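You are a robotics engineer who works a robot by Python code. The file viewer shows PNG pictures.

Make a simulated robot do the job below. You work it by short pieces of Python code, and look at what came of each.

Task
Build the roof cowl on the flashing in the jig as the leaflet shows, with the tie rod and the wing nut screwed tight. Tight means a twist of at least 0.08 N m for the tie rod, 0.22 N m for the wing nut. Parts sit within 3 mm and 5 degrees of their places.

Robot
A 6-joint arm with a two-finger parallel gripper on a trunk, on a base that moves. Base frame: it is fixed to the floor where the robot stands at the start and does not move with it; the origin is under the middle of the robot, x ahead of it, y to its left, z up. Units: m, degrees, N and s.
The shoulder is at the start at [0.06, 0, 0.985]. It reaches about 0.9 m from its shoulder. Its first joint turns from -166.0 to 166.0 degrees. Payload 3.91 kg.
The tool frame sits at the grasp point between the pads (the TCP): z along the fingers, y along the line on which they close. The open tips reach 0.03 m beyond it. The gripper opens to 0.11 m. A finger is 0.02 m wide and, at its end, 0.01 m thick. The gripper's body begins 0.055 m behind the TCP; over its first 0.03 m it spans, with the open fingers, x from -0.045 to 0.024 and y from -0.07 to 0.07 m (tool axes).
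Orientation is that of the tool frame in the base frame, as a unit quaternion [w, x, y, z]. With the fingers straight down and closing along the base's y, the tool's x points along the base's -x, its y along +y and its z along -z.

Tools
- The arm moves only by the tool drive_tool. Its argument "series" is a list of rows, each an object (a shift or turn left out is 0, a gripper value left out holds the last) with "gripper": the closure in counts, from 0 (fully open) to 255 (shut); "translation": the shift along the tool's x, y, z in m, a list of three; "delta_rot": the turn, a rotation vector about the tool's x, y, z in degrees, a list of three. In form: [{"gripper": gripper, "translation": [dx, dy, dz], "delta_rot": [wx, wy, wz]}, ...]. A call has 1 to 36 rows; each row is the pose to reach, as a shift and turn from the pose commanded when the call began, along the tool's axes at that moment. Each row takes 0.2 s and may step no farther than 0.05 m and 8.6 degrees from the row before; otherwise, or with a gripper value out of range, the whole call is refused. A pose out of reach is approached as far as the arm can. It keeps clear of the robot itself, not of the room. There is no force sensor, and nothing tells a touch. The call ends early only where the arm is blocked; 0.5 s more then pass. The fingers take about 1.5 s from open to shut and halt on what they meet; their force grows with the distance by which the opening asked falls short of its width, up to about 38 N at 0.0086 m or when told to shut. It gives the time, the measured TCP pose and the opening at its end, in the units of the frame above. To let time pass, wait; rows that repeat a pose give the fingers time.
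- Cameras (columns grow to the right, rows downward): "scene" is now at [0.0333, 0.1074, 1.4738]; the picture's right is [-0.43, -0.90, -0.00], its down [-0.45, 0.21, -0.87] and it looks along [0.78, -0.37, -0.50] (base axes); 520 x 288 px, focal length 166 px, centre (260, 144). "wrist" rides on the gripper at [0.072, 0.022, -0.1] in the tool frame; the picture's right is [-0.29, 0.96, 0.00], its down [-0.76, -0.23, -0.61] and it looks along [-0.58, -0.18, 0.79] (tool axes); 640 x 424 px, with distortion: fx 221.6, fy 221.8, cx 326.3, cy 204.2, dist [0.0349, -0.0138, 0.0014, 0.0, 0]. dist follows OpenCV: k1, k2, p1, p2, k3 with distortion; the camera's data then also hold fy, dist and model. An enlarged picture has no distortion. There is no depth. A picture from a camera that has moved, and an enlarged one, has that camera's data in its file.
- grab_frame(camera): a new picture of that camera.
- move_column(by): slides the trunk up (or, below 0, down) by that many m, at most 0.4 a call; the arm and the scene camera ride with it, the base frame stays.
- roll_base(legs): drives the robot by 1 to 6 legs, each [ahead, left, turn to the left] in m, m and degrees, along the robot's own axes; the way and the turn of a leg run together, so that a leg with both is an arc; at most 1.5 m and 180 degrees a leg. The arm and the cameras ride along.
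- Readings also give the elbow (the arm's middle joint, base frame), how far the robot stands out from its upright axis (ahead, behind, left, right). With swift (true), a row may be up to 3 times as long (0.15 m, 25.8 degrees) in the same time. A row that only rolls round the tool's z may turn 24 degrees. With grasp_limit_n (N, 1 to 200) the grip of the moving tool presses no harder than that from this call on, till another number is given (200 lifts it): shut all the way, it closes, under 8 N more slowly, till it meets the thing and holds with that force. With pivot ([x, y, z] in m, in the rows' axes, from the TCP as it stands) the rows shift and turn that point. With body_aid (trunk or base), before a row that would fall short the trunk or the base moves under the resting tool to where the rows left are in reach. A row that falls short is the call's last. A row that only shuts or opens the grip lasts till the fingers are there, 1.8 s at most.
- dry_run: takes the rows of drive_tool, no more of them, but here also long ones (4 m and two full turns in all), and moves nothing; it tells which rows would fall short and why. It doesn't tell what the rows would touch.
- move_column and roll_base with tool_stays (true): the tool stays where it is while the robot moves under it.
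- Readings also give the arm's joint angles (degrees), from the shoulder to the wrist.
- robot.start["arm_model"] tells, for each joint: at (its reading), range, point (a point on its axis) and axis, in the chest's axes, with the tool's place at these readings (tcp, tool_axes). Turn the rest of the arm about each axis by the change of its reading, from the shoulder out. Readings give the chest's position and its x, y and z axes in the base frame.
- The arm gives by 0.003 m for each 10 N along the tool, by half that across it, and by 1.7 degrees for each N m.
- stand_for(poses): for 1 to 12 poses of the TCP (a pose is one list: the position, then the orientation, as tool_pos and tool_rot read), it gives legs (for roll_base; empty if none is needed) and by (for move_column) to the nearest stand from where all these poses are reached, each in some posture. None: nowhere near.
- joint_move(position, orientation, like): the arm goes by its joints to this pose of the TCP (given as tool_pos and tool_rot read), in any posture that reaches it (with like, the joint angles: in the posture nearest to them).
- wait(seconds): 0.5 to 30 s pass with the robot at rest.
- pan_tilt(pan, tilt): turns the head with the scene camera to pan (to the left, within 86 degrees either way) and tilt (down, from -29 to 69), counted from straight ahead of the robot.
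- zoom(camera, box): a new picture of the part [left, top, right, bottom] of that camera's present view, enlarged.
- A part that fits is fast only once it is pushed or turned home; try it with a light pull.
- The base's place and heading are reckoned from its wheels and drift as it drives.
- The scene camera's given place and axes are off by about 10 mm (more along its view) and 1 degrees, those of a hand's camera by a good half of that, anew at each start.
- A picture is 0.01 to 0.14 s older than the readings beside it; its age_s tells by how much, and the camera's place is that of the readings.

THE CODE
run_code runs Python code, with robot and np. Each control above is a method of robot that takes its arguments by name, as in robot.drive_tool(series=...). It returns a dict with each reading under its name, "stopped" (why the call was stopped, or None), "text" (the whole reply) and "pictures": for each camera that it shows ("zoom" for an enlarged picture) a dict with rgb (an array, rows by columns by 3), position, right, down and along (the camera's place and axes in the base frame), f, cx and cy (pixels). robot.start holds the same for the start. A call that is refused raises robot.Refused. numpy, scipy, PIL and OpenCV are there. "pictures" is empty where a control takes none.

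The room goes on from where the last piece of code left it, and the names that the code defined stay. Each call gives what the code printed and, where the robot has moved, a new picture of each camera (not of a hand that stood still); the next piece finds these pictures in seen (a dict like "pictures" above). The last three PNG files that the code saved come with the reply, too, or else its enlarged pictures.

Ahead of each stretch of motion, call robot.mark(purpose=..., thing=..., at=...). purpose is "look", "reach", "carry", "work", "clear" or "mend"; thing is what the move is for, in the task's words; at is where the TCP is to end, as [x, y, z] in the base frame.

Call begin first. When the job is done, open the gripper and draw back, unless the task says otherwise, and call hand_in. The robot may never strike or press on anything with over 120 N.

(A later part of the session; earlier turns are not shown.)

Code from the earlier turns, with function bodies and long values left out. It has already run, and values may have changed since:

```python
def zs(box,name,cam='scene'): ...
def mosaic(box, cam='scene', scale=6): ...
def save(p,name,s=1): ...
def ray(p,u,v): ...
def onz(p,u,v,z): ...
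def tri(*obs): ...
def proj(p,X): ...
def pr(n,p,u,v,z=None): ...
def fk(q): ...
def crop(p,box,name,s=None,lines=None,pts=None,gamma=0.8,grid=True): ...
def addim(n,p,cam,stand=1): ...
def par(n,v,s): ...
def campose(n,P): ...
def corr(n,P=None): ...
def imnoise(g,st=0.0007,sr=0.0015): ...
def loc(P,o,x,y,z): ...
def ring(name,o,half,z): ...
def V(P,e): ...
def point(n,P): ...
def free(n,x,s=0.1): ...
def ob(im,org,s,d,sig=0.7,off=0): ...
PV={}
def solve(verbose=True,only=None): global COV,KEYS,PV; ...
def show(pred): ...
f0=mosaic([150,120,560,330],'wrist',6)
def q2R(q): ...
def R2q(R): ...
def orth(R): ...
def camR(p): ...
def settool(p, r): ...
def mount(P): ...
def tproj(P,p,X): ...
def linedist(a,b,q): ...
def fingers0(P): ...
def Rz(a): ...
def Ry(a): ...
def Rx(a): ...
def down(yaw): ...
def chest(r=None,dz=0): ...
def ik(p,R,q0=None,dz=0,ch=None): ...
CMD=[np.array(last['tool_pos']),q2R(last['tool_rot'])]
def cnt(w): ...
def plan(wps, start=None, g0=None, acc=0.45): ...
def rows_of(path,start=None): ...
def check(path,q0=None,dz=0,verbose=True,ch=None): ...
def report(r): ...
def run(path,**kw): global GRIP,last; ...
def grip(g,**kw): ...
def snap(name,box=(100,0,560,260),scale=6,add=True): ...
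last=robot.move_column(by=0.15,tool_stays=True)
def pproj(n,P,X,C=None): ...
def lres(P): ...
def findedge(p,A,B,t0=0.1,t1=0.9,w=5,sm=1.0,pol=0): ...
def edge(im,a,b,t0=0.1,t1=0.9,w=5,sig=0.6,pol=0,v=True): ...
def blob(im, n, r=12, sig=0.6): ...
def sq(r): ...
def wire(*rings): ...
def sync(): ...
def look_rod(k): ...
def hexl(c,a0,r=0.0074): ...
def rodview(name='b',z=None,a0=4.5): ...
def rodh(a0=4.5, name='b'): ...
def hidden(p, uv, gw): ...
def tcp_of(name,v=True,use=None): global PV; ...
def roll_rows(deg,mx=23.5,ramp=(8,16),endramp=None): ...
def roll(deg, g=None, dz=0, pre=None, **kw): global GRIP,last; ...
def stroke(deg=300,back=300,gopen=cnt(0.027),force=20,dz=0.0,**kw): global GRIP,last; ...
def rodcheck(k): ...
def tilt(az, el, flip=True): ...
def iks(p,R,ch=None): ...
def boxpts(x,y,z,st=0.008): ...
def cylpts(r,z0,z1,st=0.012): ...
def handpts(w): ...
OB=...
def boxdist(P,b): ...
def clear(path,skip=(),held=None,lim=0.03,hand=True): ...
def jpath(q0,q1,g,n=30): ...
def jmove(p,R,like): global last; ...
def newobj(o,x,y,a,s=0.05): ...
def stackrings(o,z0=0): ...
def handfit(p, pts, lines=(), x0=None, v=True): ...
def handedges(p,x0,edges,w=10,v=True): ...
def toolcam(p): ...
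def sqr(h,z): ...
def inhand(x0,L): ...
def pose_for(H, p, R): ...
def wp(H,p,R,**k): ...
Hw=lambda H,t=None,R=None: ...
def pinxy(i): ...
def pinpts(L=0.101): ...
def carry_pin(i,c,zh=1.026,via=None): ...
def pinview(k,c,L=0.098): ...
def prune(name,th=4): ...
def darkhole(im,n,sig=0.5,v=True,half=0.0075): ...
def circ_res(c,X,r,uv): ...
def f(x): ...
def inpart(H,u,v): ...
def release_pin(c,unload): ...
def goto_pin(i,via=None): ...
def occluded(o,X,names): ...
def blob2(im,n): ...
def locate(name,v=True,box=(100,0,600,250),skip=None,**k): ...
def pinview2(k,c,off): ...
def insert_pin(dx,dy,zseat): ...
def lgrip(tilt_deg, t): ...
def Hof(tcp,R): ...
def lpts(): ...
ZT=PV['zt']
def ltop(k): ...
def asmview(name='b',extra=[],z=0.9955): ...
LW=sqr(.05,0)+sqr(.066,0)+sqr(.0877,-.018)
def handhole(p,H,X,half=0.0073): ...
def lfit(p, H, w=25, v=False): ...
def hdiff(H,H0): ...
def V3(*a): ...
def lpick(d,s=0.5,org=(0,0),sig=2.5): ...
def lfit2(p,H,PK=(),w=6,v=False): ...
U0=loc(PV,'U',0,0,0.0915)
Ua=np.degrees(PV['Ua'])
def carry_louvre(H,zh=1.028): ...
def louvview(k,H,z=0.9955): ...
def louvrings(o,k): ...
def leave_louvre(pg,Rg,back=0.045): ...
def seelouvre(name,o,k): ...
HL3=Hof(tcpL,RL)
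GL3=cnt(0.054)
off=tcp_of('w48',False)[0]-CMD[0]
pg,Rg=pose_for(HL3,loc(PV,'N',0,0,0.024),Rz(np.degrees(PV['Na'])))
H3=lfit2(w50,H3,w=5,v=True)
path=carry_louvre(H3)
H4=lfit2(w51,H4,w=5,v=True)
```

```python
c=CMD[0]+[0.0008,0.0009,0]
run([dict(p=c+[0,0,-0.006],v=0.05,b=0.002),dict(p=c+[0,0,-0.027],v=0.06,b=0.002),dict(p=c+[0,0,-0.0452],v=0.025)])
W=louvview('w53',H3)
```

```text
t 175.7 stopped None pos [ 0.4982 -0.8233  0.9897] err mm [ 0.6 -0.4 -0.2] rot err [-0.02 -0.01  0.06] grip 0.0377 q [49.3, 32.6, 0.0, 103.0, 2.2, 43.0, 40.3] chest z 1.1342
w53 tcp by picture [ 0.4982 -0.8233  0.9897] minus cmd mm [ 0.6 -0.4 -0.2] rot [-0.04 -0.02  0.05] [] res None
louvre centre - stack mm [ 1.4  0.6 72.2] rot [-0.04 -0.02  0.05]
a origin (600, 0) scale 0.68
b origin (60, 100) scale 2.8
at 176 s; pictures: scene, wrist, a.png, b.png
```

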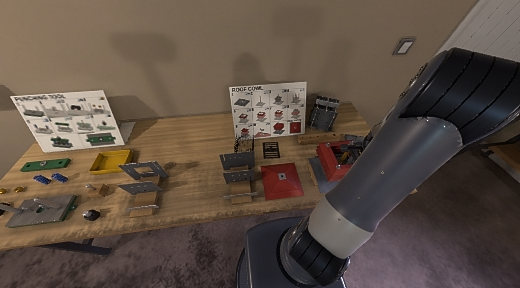

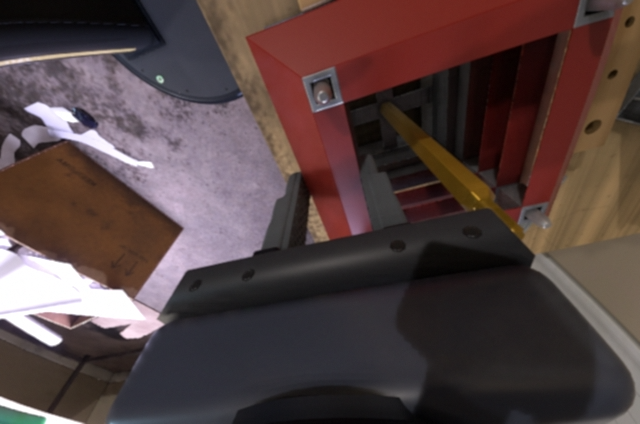

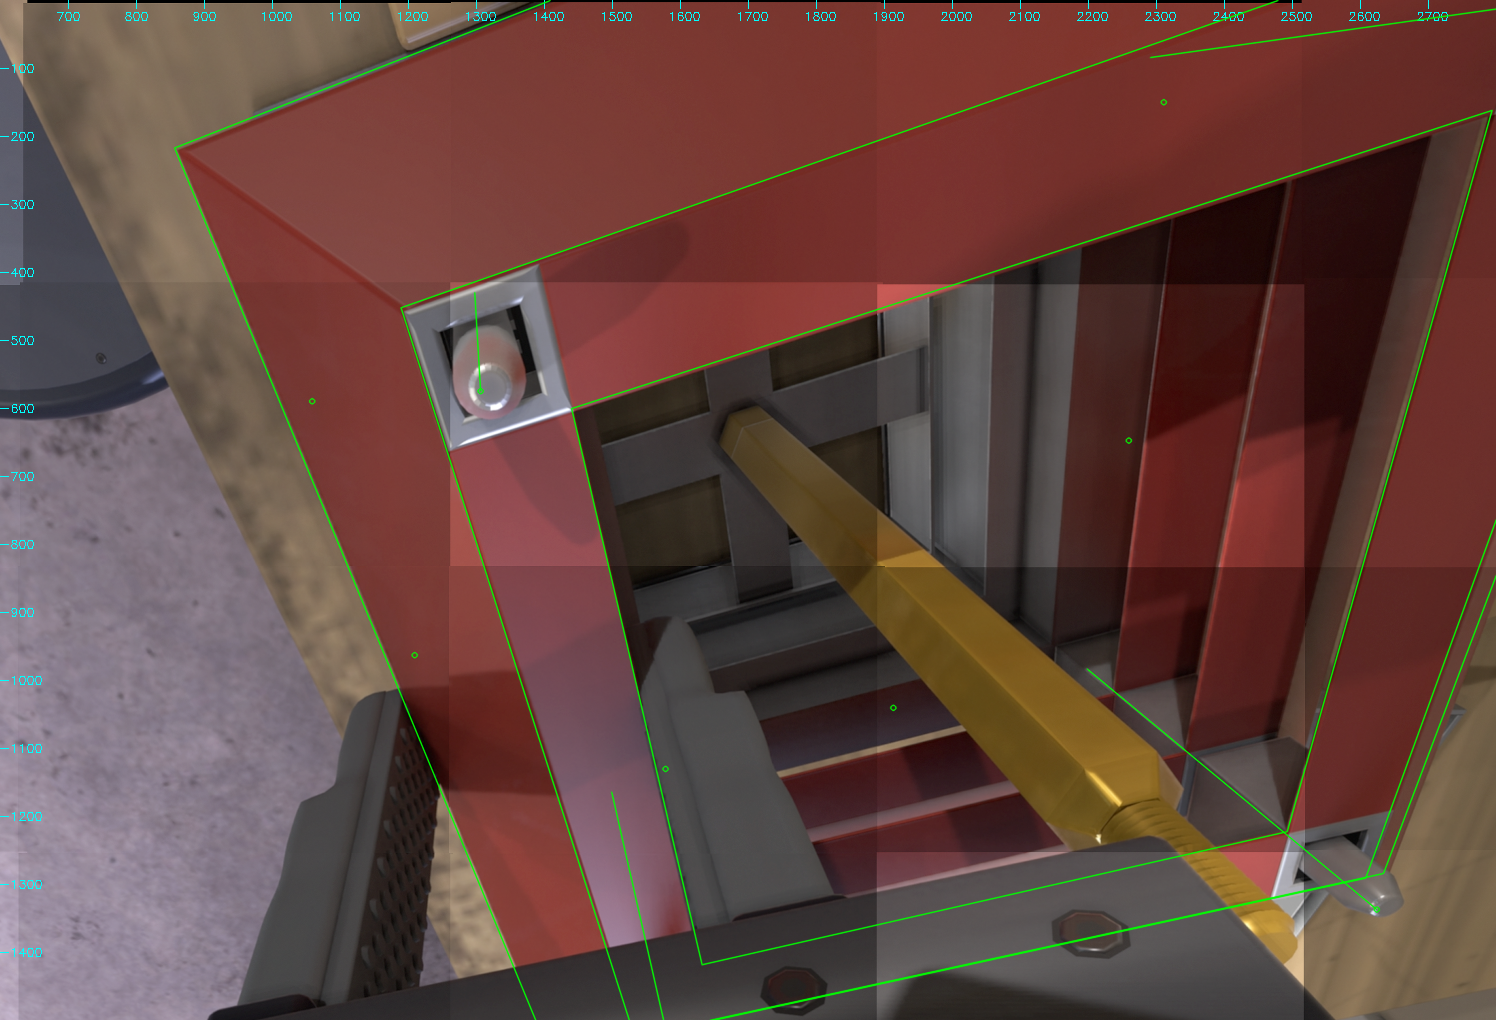

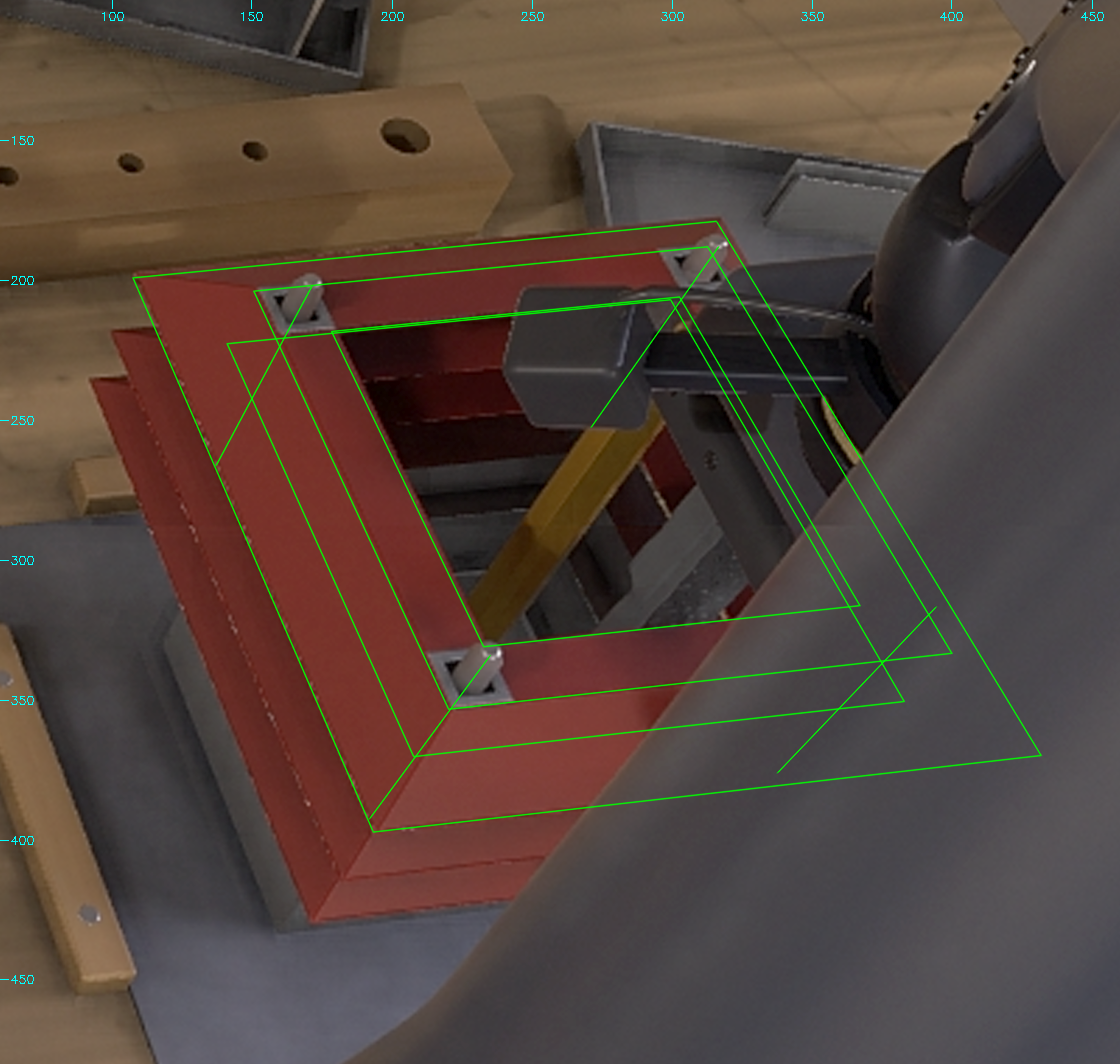

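```python
newobj('G',0.72,-0.371,-0.11);par('Gw',0.046,0.01);par('Gh',0.101,0.01);ring('gtop','G','Gw','Gh');ring('gbot','G','Gw',0.0005)
ob('m3',(300,50),4,{'gtop.fl':(395,132),'gtop.fr':(806,152),'gtop.nl':(330,462),'gbot.fl':(440,412)},0.7)
ob('m1',(0,0),1,{'gtop.fl':(469,376),'gtop.fr':(587,380)},1);ob('m0',(0,0),1,{'gtop.fl':(553,323),'gtop.fr':(634,309),'gbot.fl':(550,403)},1)
solve(only=lambda k:k[0]=='G');show(lambda k:k[0]=='G')
m16=mosaic([205,115,291,165]);addim('m16',m16,'s');m16['grp']='m4'
crop(corr('m16'),[130,70,360,260],'a',5,lines=wire('gtop','gbot'))
Ga=np.degrees(PV['Ga']);Gh=PV['Gh']
HG=Hof(V3(0,0,Gh+0.03-0.0095),down(-90));pg,Rg=pose_for(HG,loc(PV,'G',0,0,0),Rz(Ga))
OB['louvs']=(U0[0],U0[1],Ua,0.066,0.066,U0[2],U0[2]+0.072);OB['mesh']=(PV['Gx'],PV['Gy'],Ga,PV['Gw'],PV['Gw'],ZT,ZT+Gh)
s=CMD[0].copy()
wps=[dict(p=s+[-0.004,0,0.045],v=0.12,b=0.015),dict(p=[s[0]-0.006,s[1]+0.01,1.09],b=0.03),dict(p=[0.58,-0.62,1.10],g=0,b=0.1),dict(p=pg+[-0.01,-0.02,0.13],R=Rg,b=0.06),dict(p=pg+[0,0,0.04],v=0.15)]
path=plan(wps,g0=GL3);clear(path+[(pg,Rg,0)],lim=0.04);Q,bad=check(path)
```

```text
rms 0.5523958068333805
Gx=0.7206±0.0006, Gy=-0.3710±0.0003, Ga=-0.1249±0.0056, Gw=0.0457±0.0002, Gh=0.1015±0.0007
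a origin (130, 70) scale 5
clearance {'tall': (0.0256, 19), 'mesh': (0.0095, 19), 'leaf2': (0.0152, 19), 'rod': (0.0157, 0), 'louvs': (-0.0135, 0)}
rows 19 bad [] end q [-15.  51.   0.  70.   0.  59. 117.] max step [7. 5. 0. 6. 0. 6. 7.]
at 176 s; pictures: a.png
```

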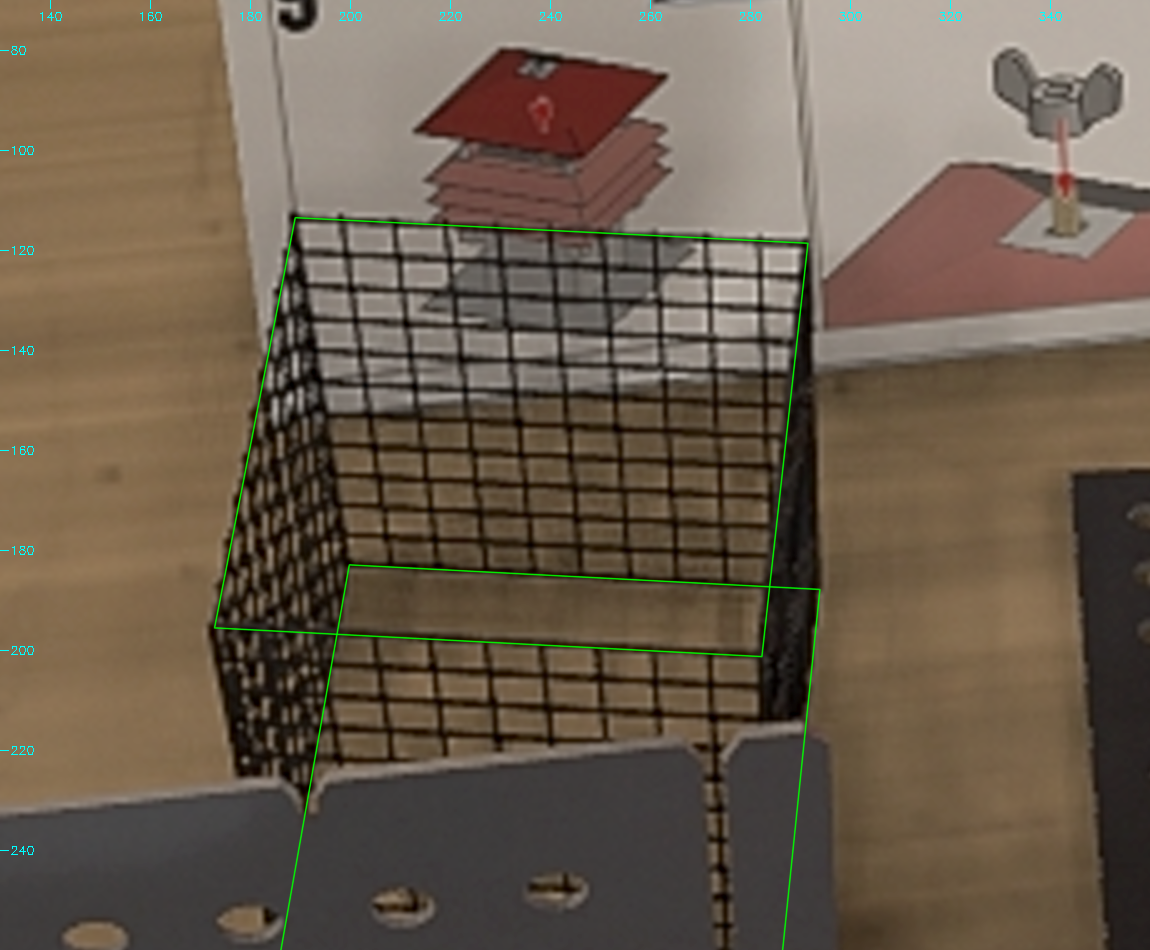

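```python
robot.mark(purpose='clear',thing='louvre',at=[float(x) for x in s+[0,0,0.1]])
grip(GL3)
robot.mark(purpose='reach',thing='mesh',at=[float(x) for x in pg])
run(plan(wps))
snap('w54',(100,0,600,260)); imnoise('w54',0.001,0.001)
crop(corr('w54'),[0,0,3000,1560],'a',0.5,lines=wire('gtop','gbot'))
def L3(k): return inhand((Rz(Ua),U0+[0,0,0.024*k]),LW)
m17=asmview(extra=L3(3))
```

```text
t 176.3 stopped None pos [ 0.4985 -0.8237  0.9893] err mm [ 0.9 -0.8 -0.6] rot err [-0.02 -0.01  0.06] grip 0.0537 q [49.3, 32.8, 0.0, 102.9, 2.2, 43.0, 40.3] chest z 1.1343
t 181.0 stopped None pos [ 0.7198 -0.3714  0.9831] err mm [-0.8 -0.4  2.2] rot err [-0.01 -0.16 -0.06] grip 0.1078 q [-15.3, 50.6, 0.0, 70.8, -0.1, 58.4, 117.1] chest z 1.1342
a origin (0, 0) scale 0.5
b origin (90, 40) scale 3.2
at 181 s; pictures: scene, wrist, a.png, b.png
```

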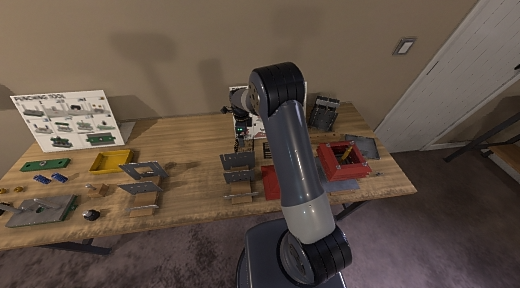

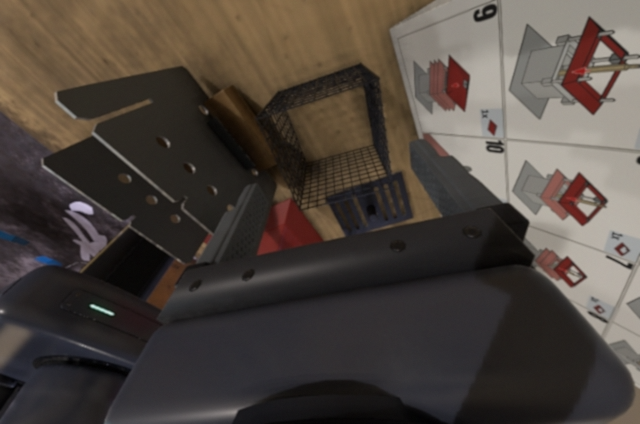

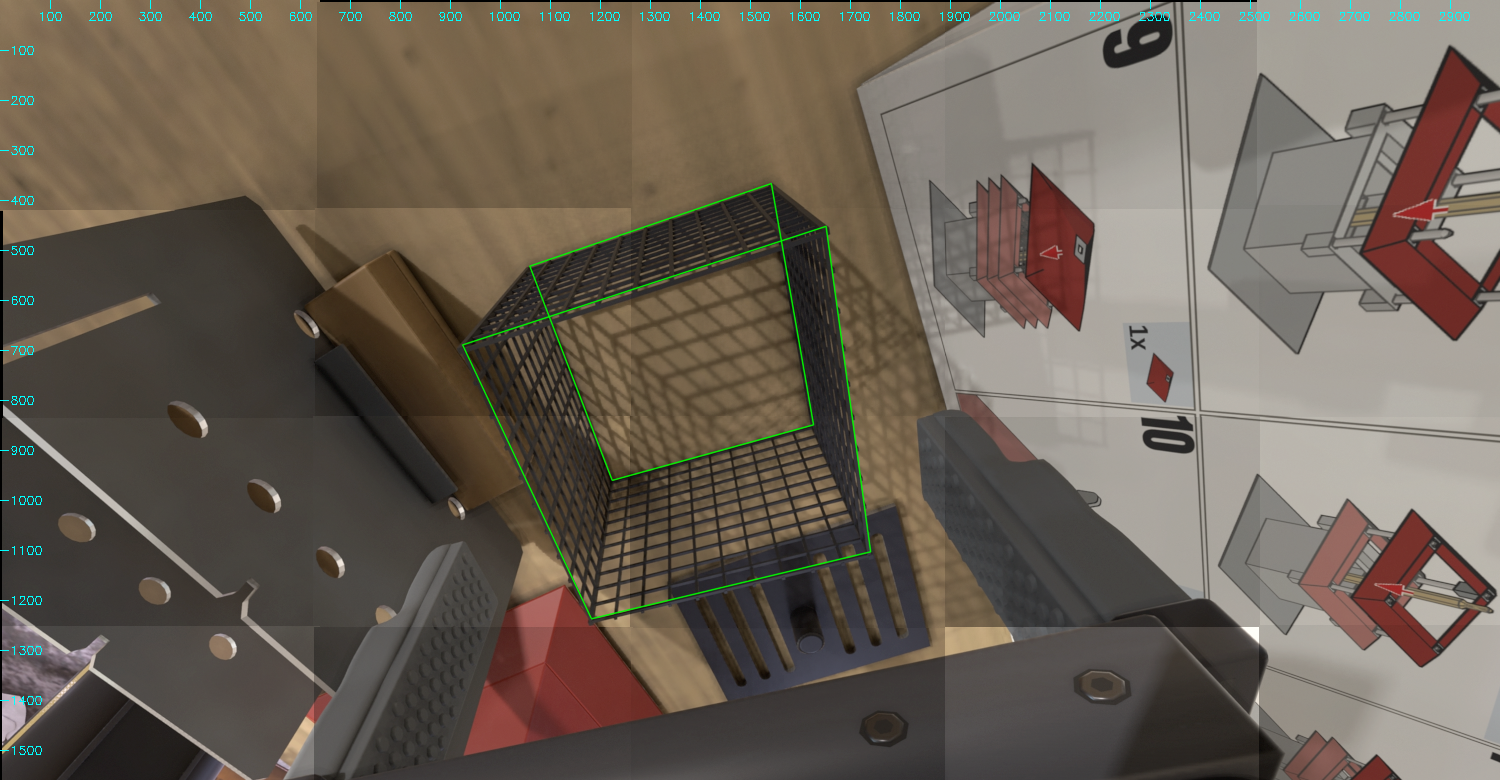

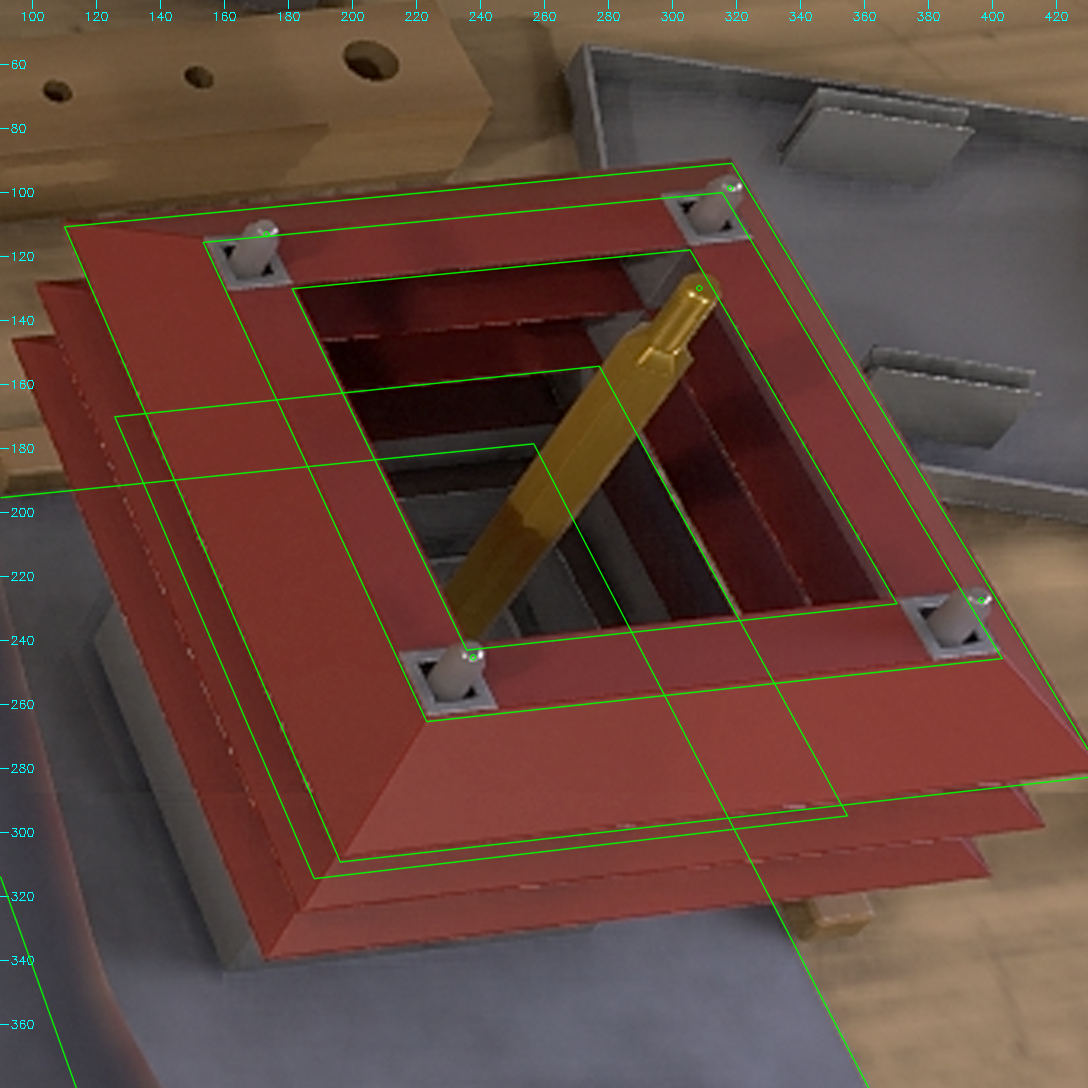

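```python
run([dict(p=pg+[0.0004,0.0002,-0.0012],v=0.08)])
grip(255,grasp_limit_n=14); assert 0.085<last['grip_width']<0.098
robot.mark(purpose='carry',thing='mesh',at=[float(U0[0]),float(U0[1]),1.018])
run([dict(p=CMD[0]+[0,0,0.05],v=0.12)])
snap('w55',(100,0,600,260),add=False)
GW=sqr(PV['Gw'],Gh)+sqr(PV['Gw'],0.0005)
crop(toolcam(w55),[600,200,2200,1560],'a',0.8,lines=inhand(HG,GW))
```

```text
t 182.1 stopped None pos [ 0.7201 -0.3715  0.94  ] err mm [-0.9 -0.7  0.3] rot err [-0.01 -0.16 -0.06] grip 0.1078 q [-15.3, 54.8, 0.0, 71.4, -0.1, 53.5, 117.1] chest z 1.1342
t 184.0 stopped None pos [ 0.72   -0.3713  0.94  ] err mm [-1.  -0.5  0.3] rot err [-0.08  0.09 -0.14] grip 0.0925 q [-15.3, 55.0, 0.0, 71.1, 0.0, 54.0, 117.1] chest z 1.1342
t 185.2 stopped None pos [ 0.7213 -0.3713  0.9895] err mm [ 0.3 -0.5 -0.2] rot err [-0.15  0.17 -0.14] grip 0.0925 q [-15.2, 50.2, 0.0, 70.1, -0.1, 59.8, 117.0] chest z 1.1342
a origin (600, 200) scale 0.8
at 185 s; pictures: scene, wrist, a.png
```

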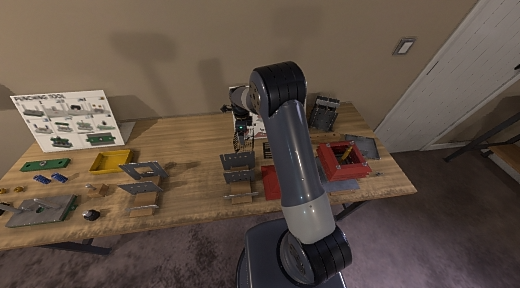

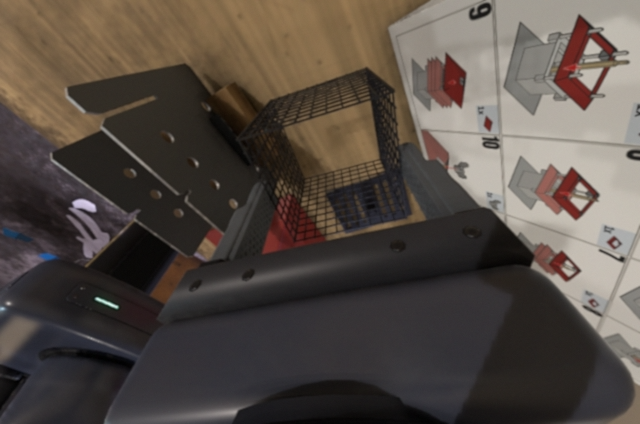

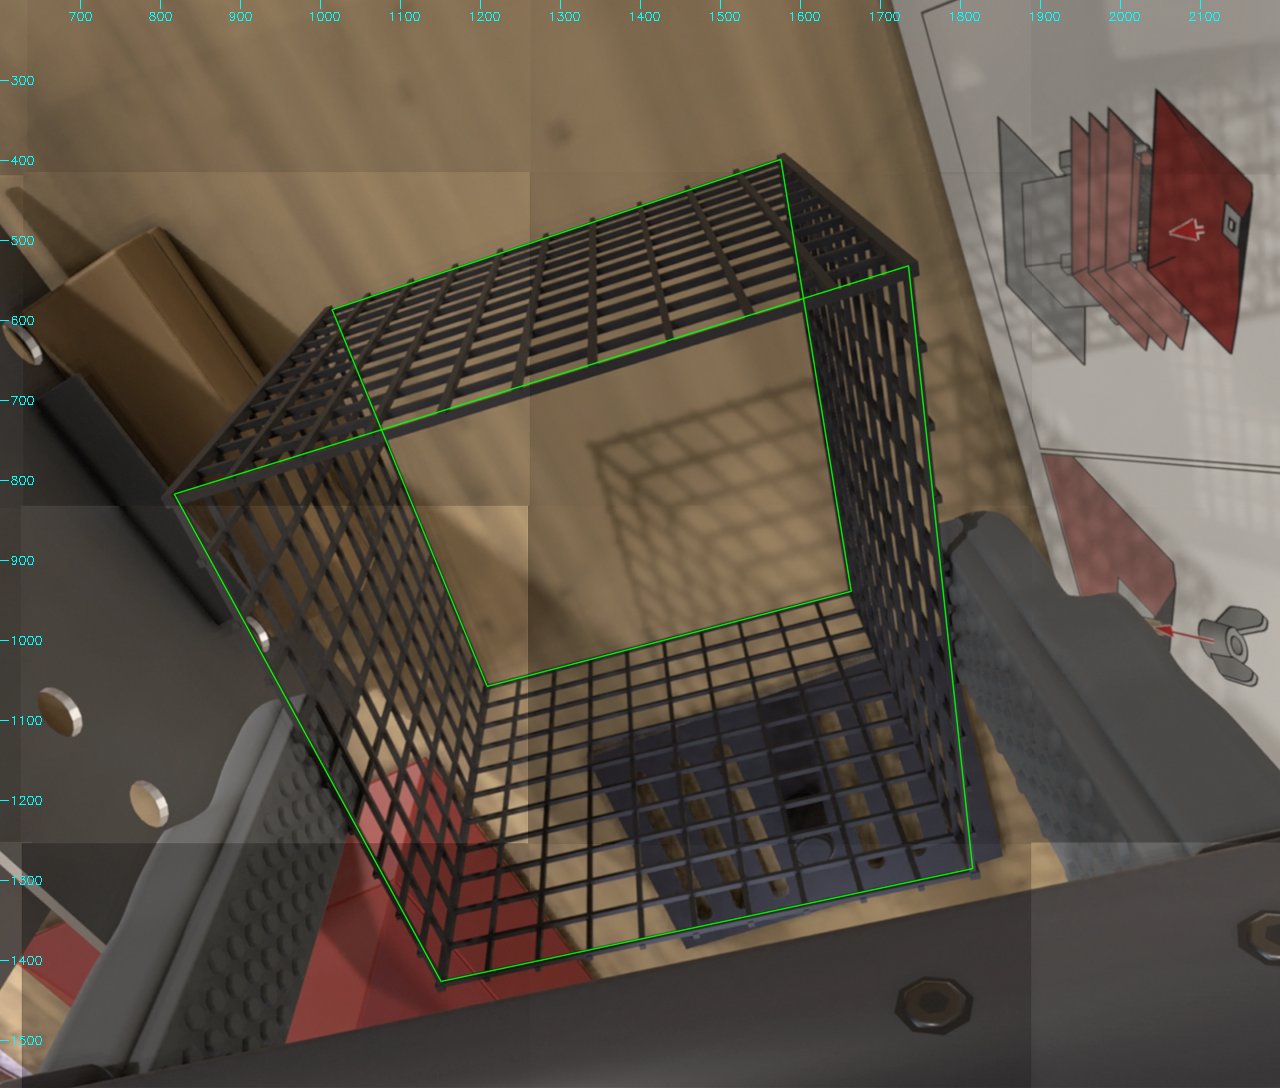

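```python
OB.pop('mesh');HG2=(HG[0],HG[1]+[0,0,-0.001])
GP=boxpts((-.0465,.0465),(-.0465,.0465),(0,Gh));GP=GP[np.abs(GP[:,:2]).max(1)>0.045]@HG2[0].T+HG2[1]
UG=U0[:2]+[0.0004,0]
wps=[wp(HG2,[0.715,-0.385,1.01],Rz(Ga),b=0.06),wp(HG2,[0.66,-0.60,1.075],Rz(0),b=0.08),wp(HG2,np.r_[UG+[0.002,0.006],1.08],Rz(Ua),b=0.02),wp(HG2,np.r_[UG,1.04],Rz(Ua),v=0.12,b=0.01),wp(HG2,np.r_[UG,0.995],Rz(Ua),v=0.09)]
path=plan(wps);clear(path,held=(0.0925,GP),lim=0.04);Q,bad=check(path);assert not bad
run(path)
t,R=locate('w56',box=(100,0,600,260));W=Hw(HG2,t,R);print((W[1]-U0)*1000)
crop(corr('w56'),[600,100,2200,1560],'a',0.75,lines=inhand(W,GW)+L3(3))
m=mosaic([300,110,386,206]);addim('mt',m,'s');m['grp']='m4';crop(corr('mt'),[60,100,460,480],'b',2.8,lines=inhand(W,GW)+L3(3))
```

```text
clearance {'rackblk': (0.0369, 0), 'leaf2': (0.0342, 0), 'rod': (0.0378, 16), 'postnl': (0.0114, 19), 'postfl': (0.0098, 19), 'postnr': (0.0112, 19), 'postfr': (0.0096, 19), 'louvs': (0.0126, 19)}
rows 20 bad [] end q [42. 27.  0. 85.  0. 68. 49.] max step [6. 4. 0. 3. 0. 5. 6.]
t 190.1 stopped None pos [ 0.5665 -0.8205  1.1166] err mm [-0.  -1.3  0.6] rot err [-0.01  0.32 -0.05] grip 0.0925 q [41.9, 27.0, 0.0, 84.5, -0.1, 68.7, 49.5] chest z 1.1347
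w56 tcp by picture [ 0.5671 -0.82    1.1165] minus cmd mm [ 0.6 -0.8  0.5] rot [-0.01  0.27 -0.11] ['sl2'] res 0.1
[ 0.4627 -0.8039 85.102 ]
a origin (600, 100) scale 0.75
b origin (60, 100) scale 2.8
at 190 s; pictures: scene, wrist, a.png, b.png
```

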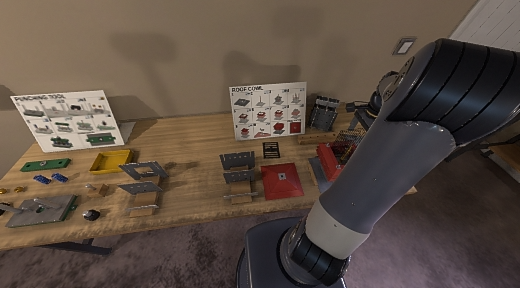

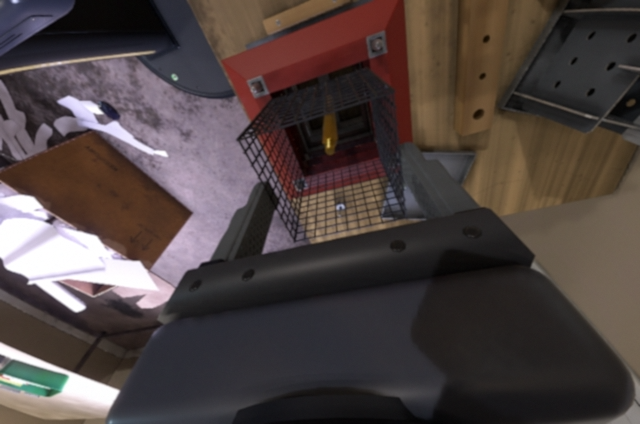

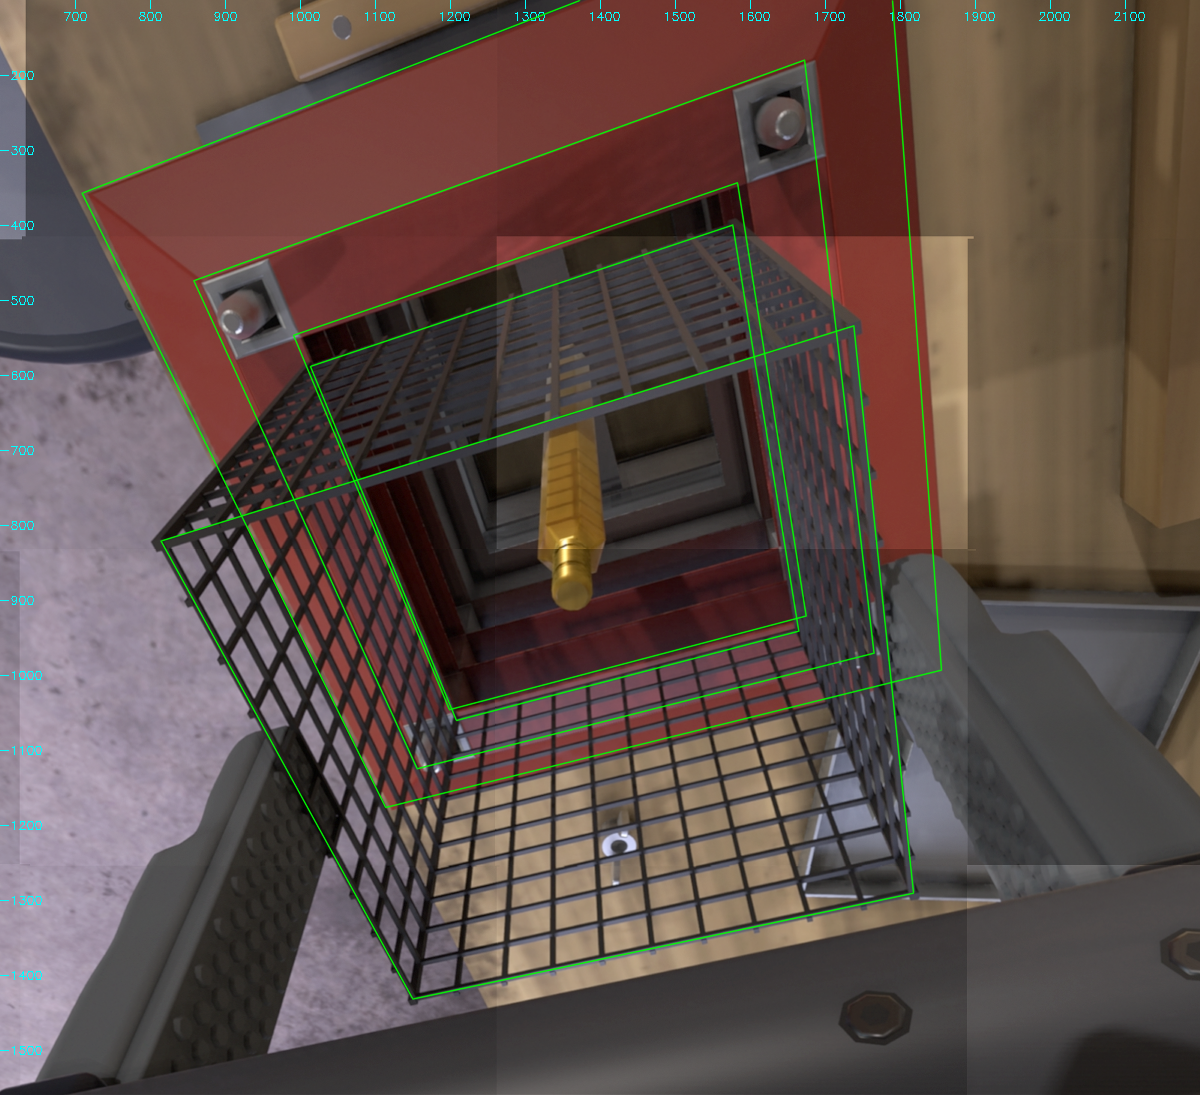

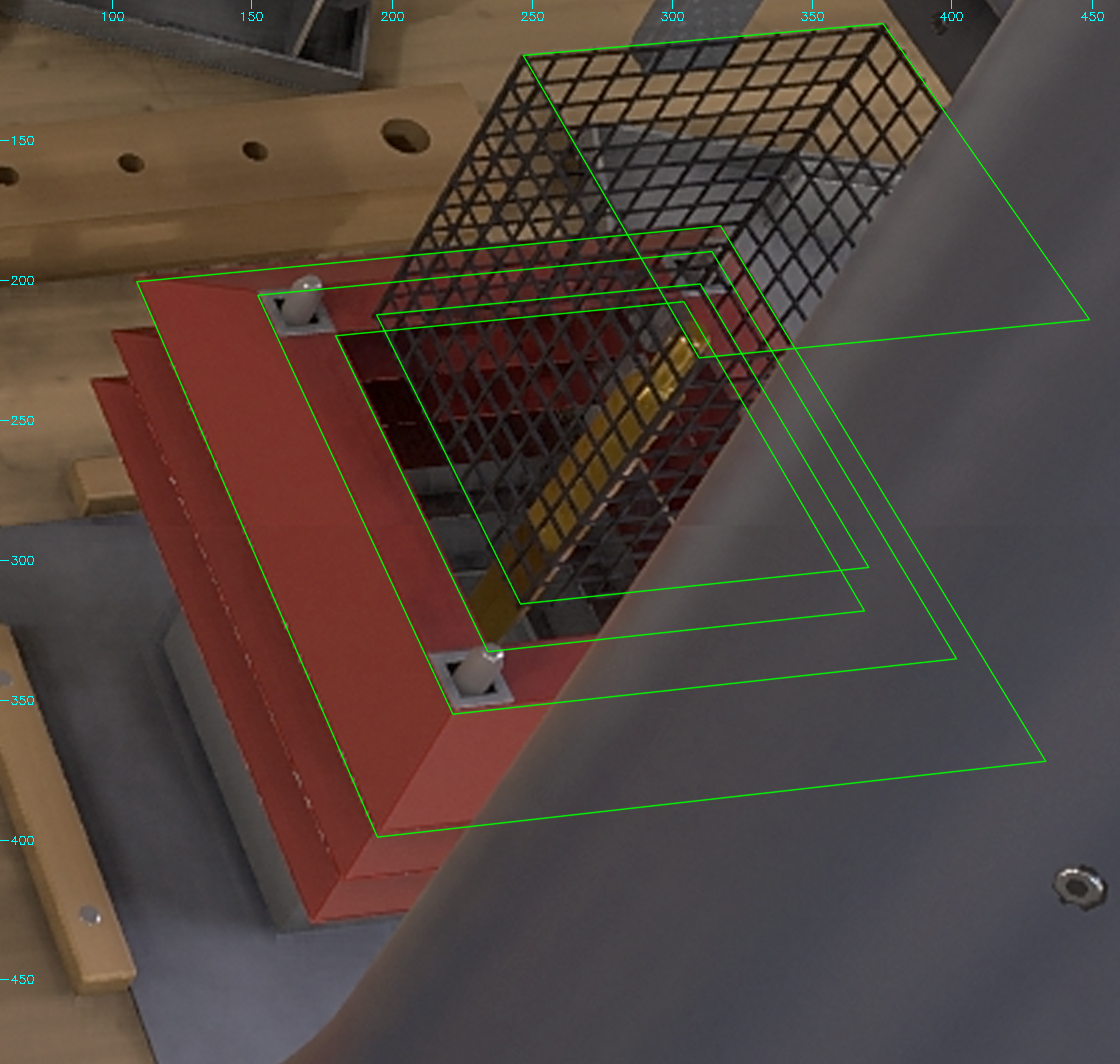

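```python
c=CMD[0]+[0.0003,0.0005,0]
run([dict(p=c+[0,0,-0.02],v=0.05,b=0.002),dict(p=c+[0,0,-0.08],v=0.07,b=0.002),dict(p=c+[0,0,-0.0997],v=0.035)])
t,R=locate('w57',box=(100,0,600,260));W=Hw(HG2,t,R);print((W[1]-U0)*1000)
crop(corr('w57'),[400,0,2400,1560],'a',0.7,lines=inhand(W,GW)+L3(3))
m=mosaic([300,110,386,206]);addim('mt',m,'s');m['grp']='m4';crop(corr('mt'),[60,100,460,480],'b',2.8,lines=inhand(W,GW[:4])+L3(3))
```

```text
t 192.4 stopped None pos [ 0.5679 -0.8181  1.0161] err mm [ 1.1  0.6 -0.2] rot err [ 0.16  0.17 -0.05] grip 0.0925 q [41.7, 35.9, 0.0, 90.8, -0.1, 53.5, 49.6] chest z 1.1348
w57 tcp by picture [ 0.5682 -0.819   1.016 ] minus cmd mm [ 1.4 -0.3 -0.3] rot [ 0.04  0.15 -0.02] ['sl2'] res 0.0
[  1.7995   0.3246 -15.4158]
a origin (400, 0) scale 0.7
b origin (60, 100) scale 2.8
at 192 s; pictures: scene, wrist, a.png, b.png
```

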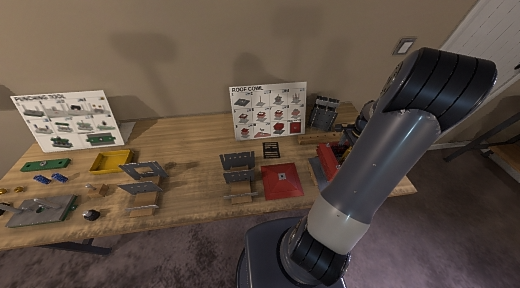

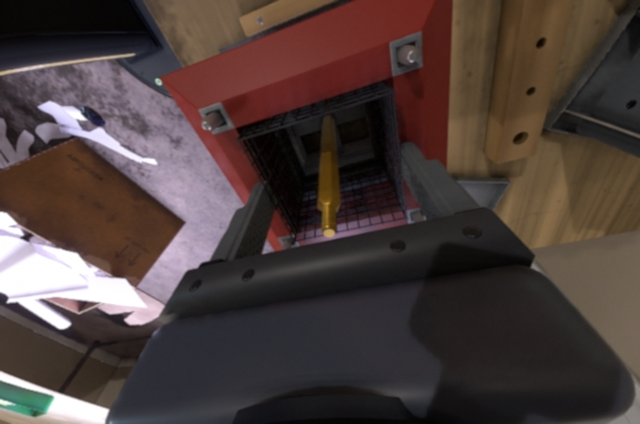

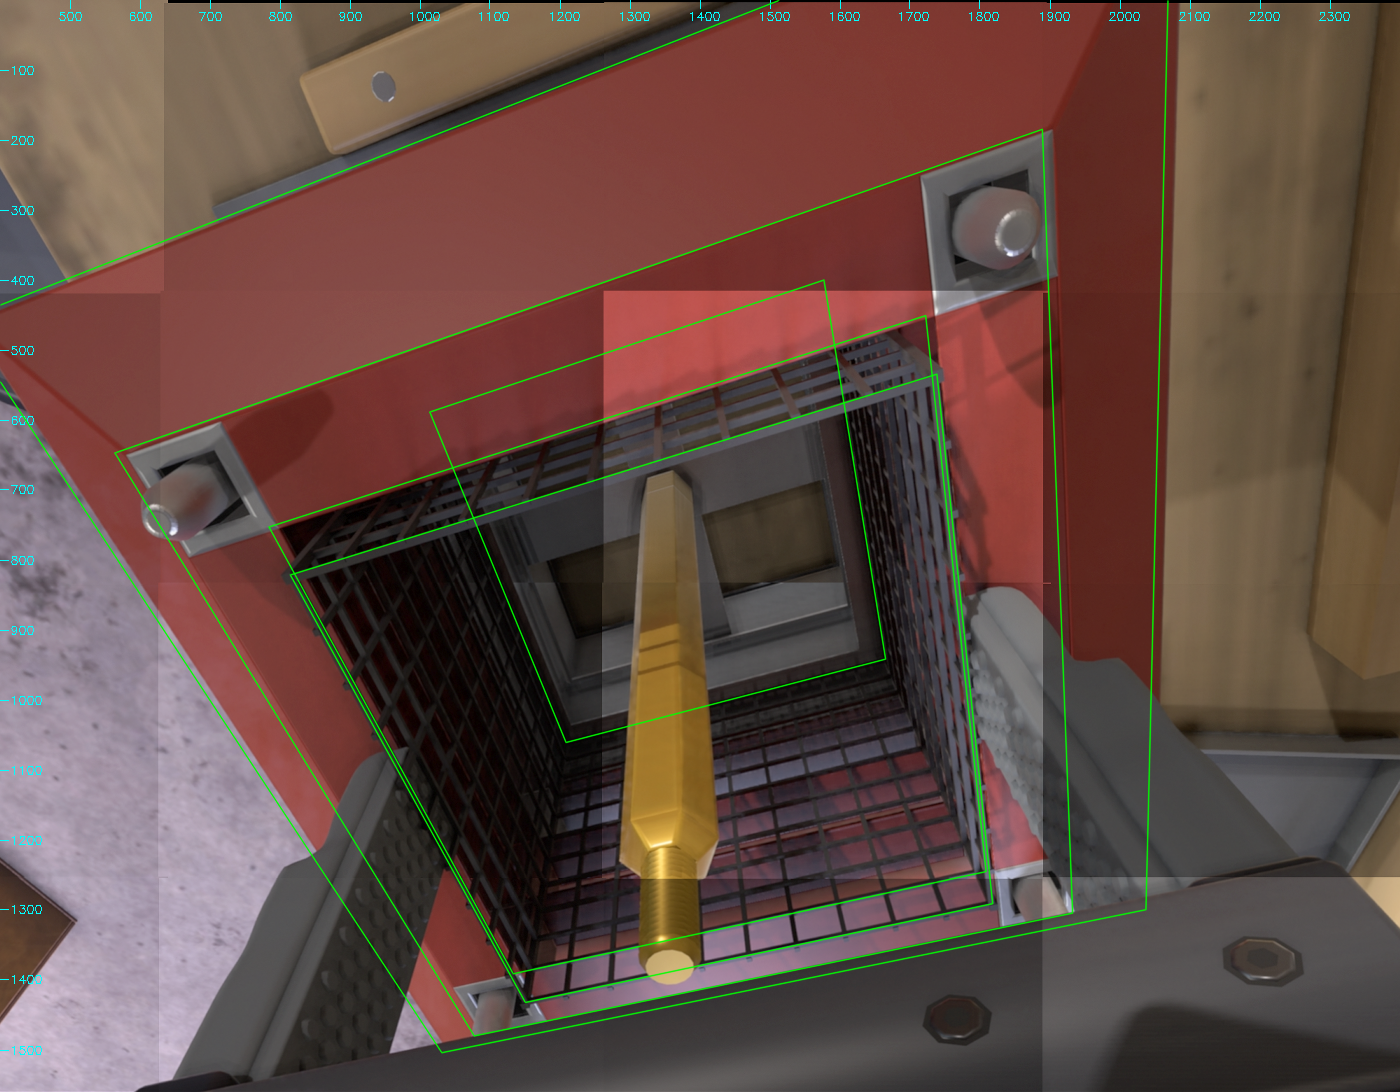

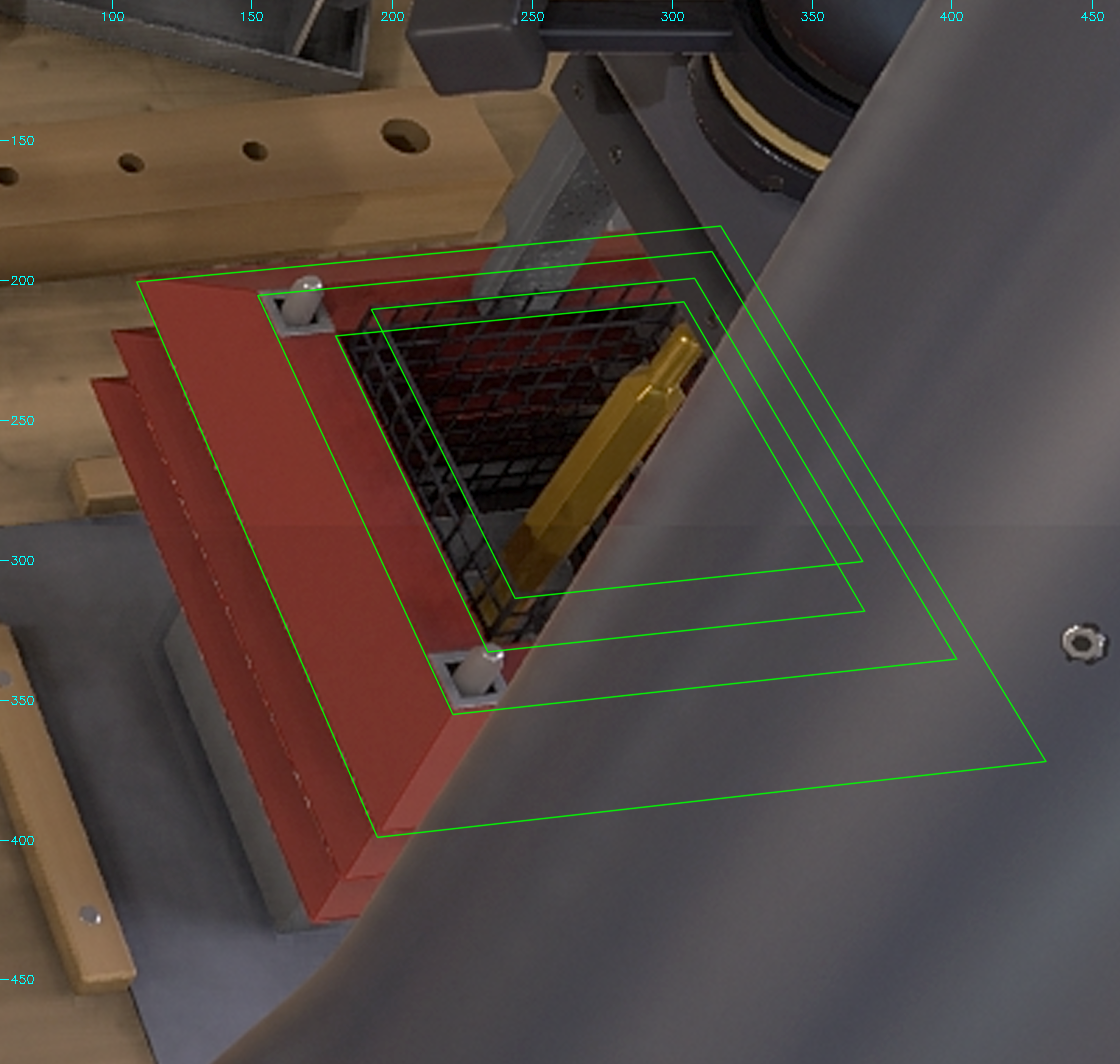

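```python
run([dict(p=CMD[0]+[-0.002,-0.0003,0],v=0.02)])
t,R=locate('w58',box=(100,0,600,260));W=Hw(HG2,t,R);print((W[1]-U0)*1000)
tc=toolcam(f0)
for u,v in[(82,78),(135,60),(195,45),(250,62),(310,130),(360,192),(480,200),(545,255),(610,335),(700,400),(920,610)]:
    o,dv=ray(tc,1500+u/1.5,80+v/1.5);x=o+dv*(0.0096-o[0])/dv[0];print((u,v),'thick %.1f  from tip %.1f'%((x[1]-0.0552)*1000,(0.03-x[2])*1000))
for u,v in[(843,78),(790,90),(745,105),(690,195),(640,302),(545,354),(490,440),(435,565),(265,840)]:
    o,dv=ray(tc,100+u/1.6,330+v/1.6);x=o+dv*(0.0096-o[0])/dv[0];print((u,v),'thick %.1f  from tip %.1f'%((-x[1]-0.0552)*1000,(0.03-x[2])*1000))
crop(corr('w58'),[400,0,2400,1560],'a',0.5,lines=inhand(W,GW)+L3(3))
```

```text
t 193.0 stopped None pos [ 0.5659 -0.8191  1.0164] err mm [ 1.1 -0.1  0.1] rot err [ 0.16  0.17 -0.13] grip 0.0925 q [41.9, 35.6, 0.0, 91.3, 0.0, 53.2, 49.4] chest z 1.1347
w58 tcp by picture [ 0.566  -0.8192  1.0164] minus cmd mm [ 1.2 -0.2  0.1] rot [ 0.09  0.12 -0.1 ] ['sl2'] res 0.0
[ -0.3905   0.1382 -15.0286]
(82, 78) thick 0.3  from tip 0.2
(135, 60) thick 4.2  from tip -0.4
(195, 45) thick 8.3  from tip -0.2
(250, 62) thick 10.4  from tip 4.6
(310, 130) thick 10.1  from tip 16.2
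(360, 192) thick 9.6  from tip 25.3
(480, 200) thick 14.7  from tip 29.6
(545, 255) thick 14.9  from tip 37.0
(610, 335) thick 14.1  from tip 45.8
(700, 400) thick 14.9  from tip 53.0
(920, 610) thick 14.7  from tip 70.6
(843, 78) thick 0.6  from tip -0.3
(790, 90) thick 5.3  from tip -0.6
(745, 105) thick 9.0  from tip -0.1
(690, 195) thick 9.6  from tip 11.8
(640, 302) thick 8.9  from tip 24.8
(545, 354) thick 14.8  from tip 28.4
(490, 440) thick 15.2  from tip 37.0
(435, 565) thick 13.8  from tip 48.6
(265, 840) thick 14.7  from tip 68.6
a origin (400, 0) scale 0.5
at 193 s; pictures: scene, wrist, a.png
```

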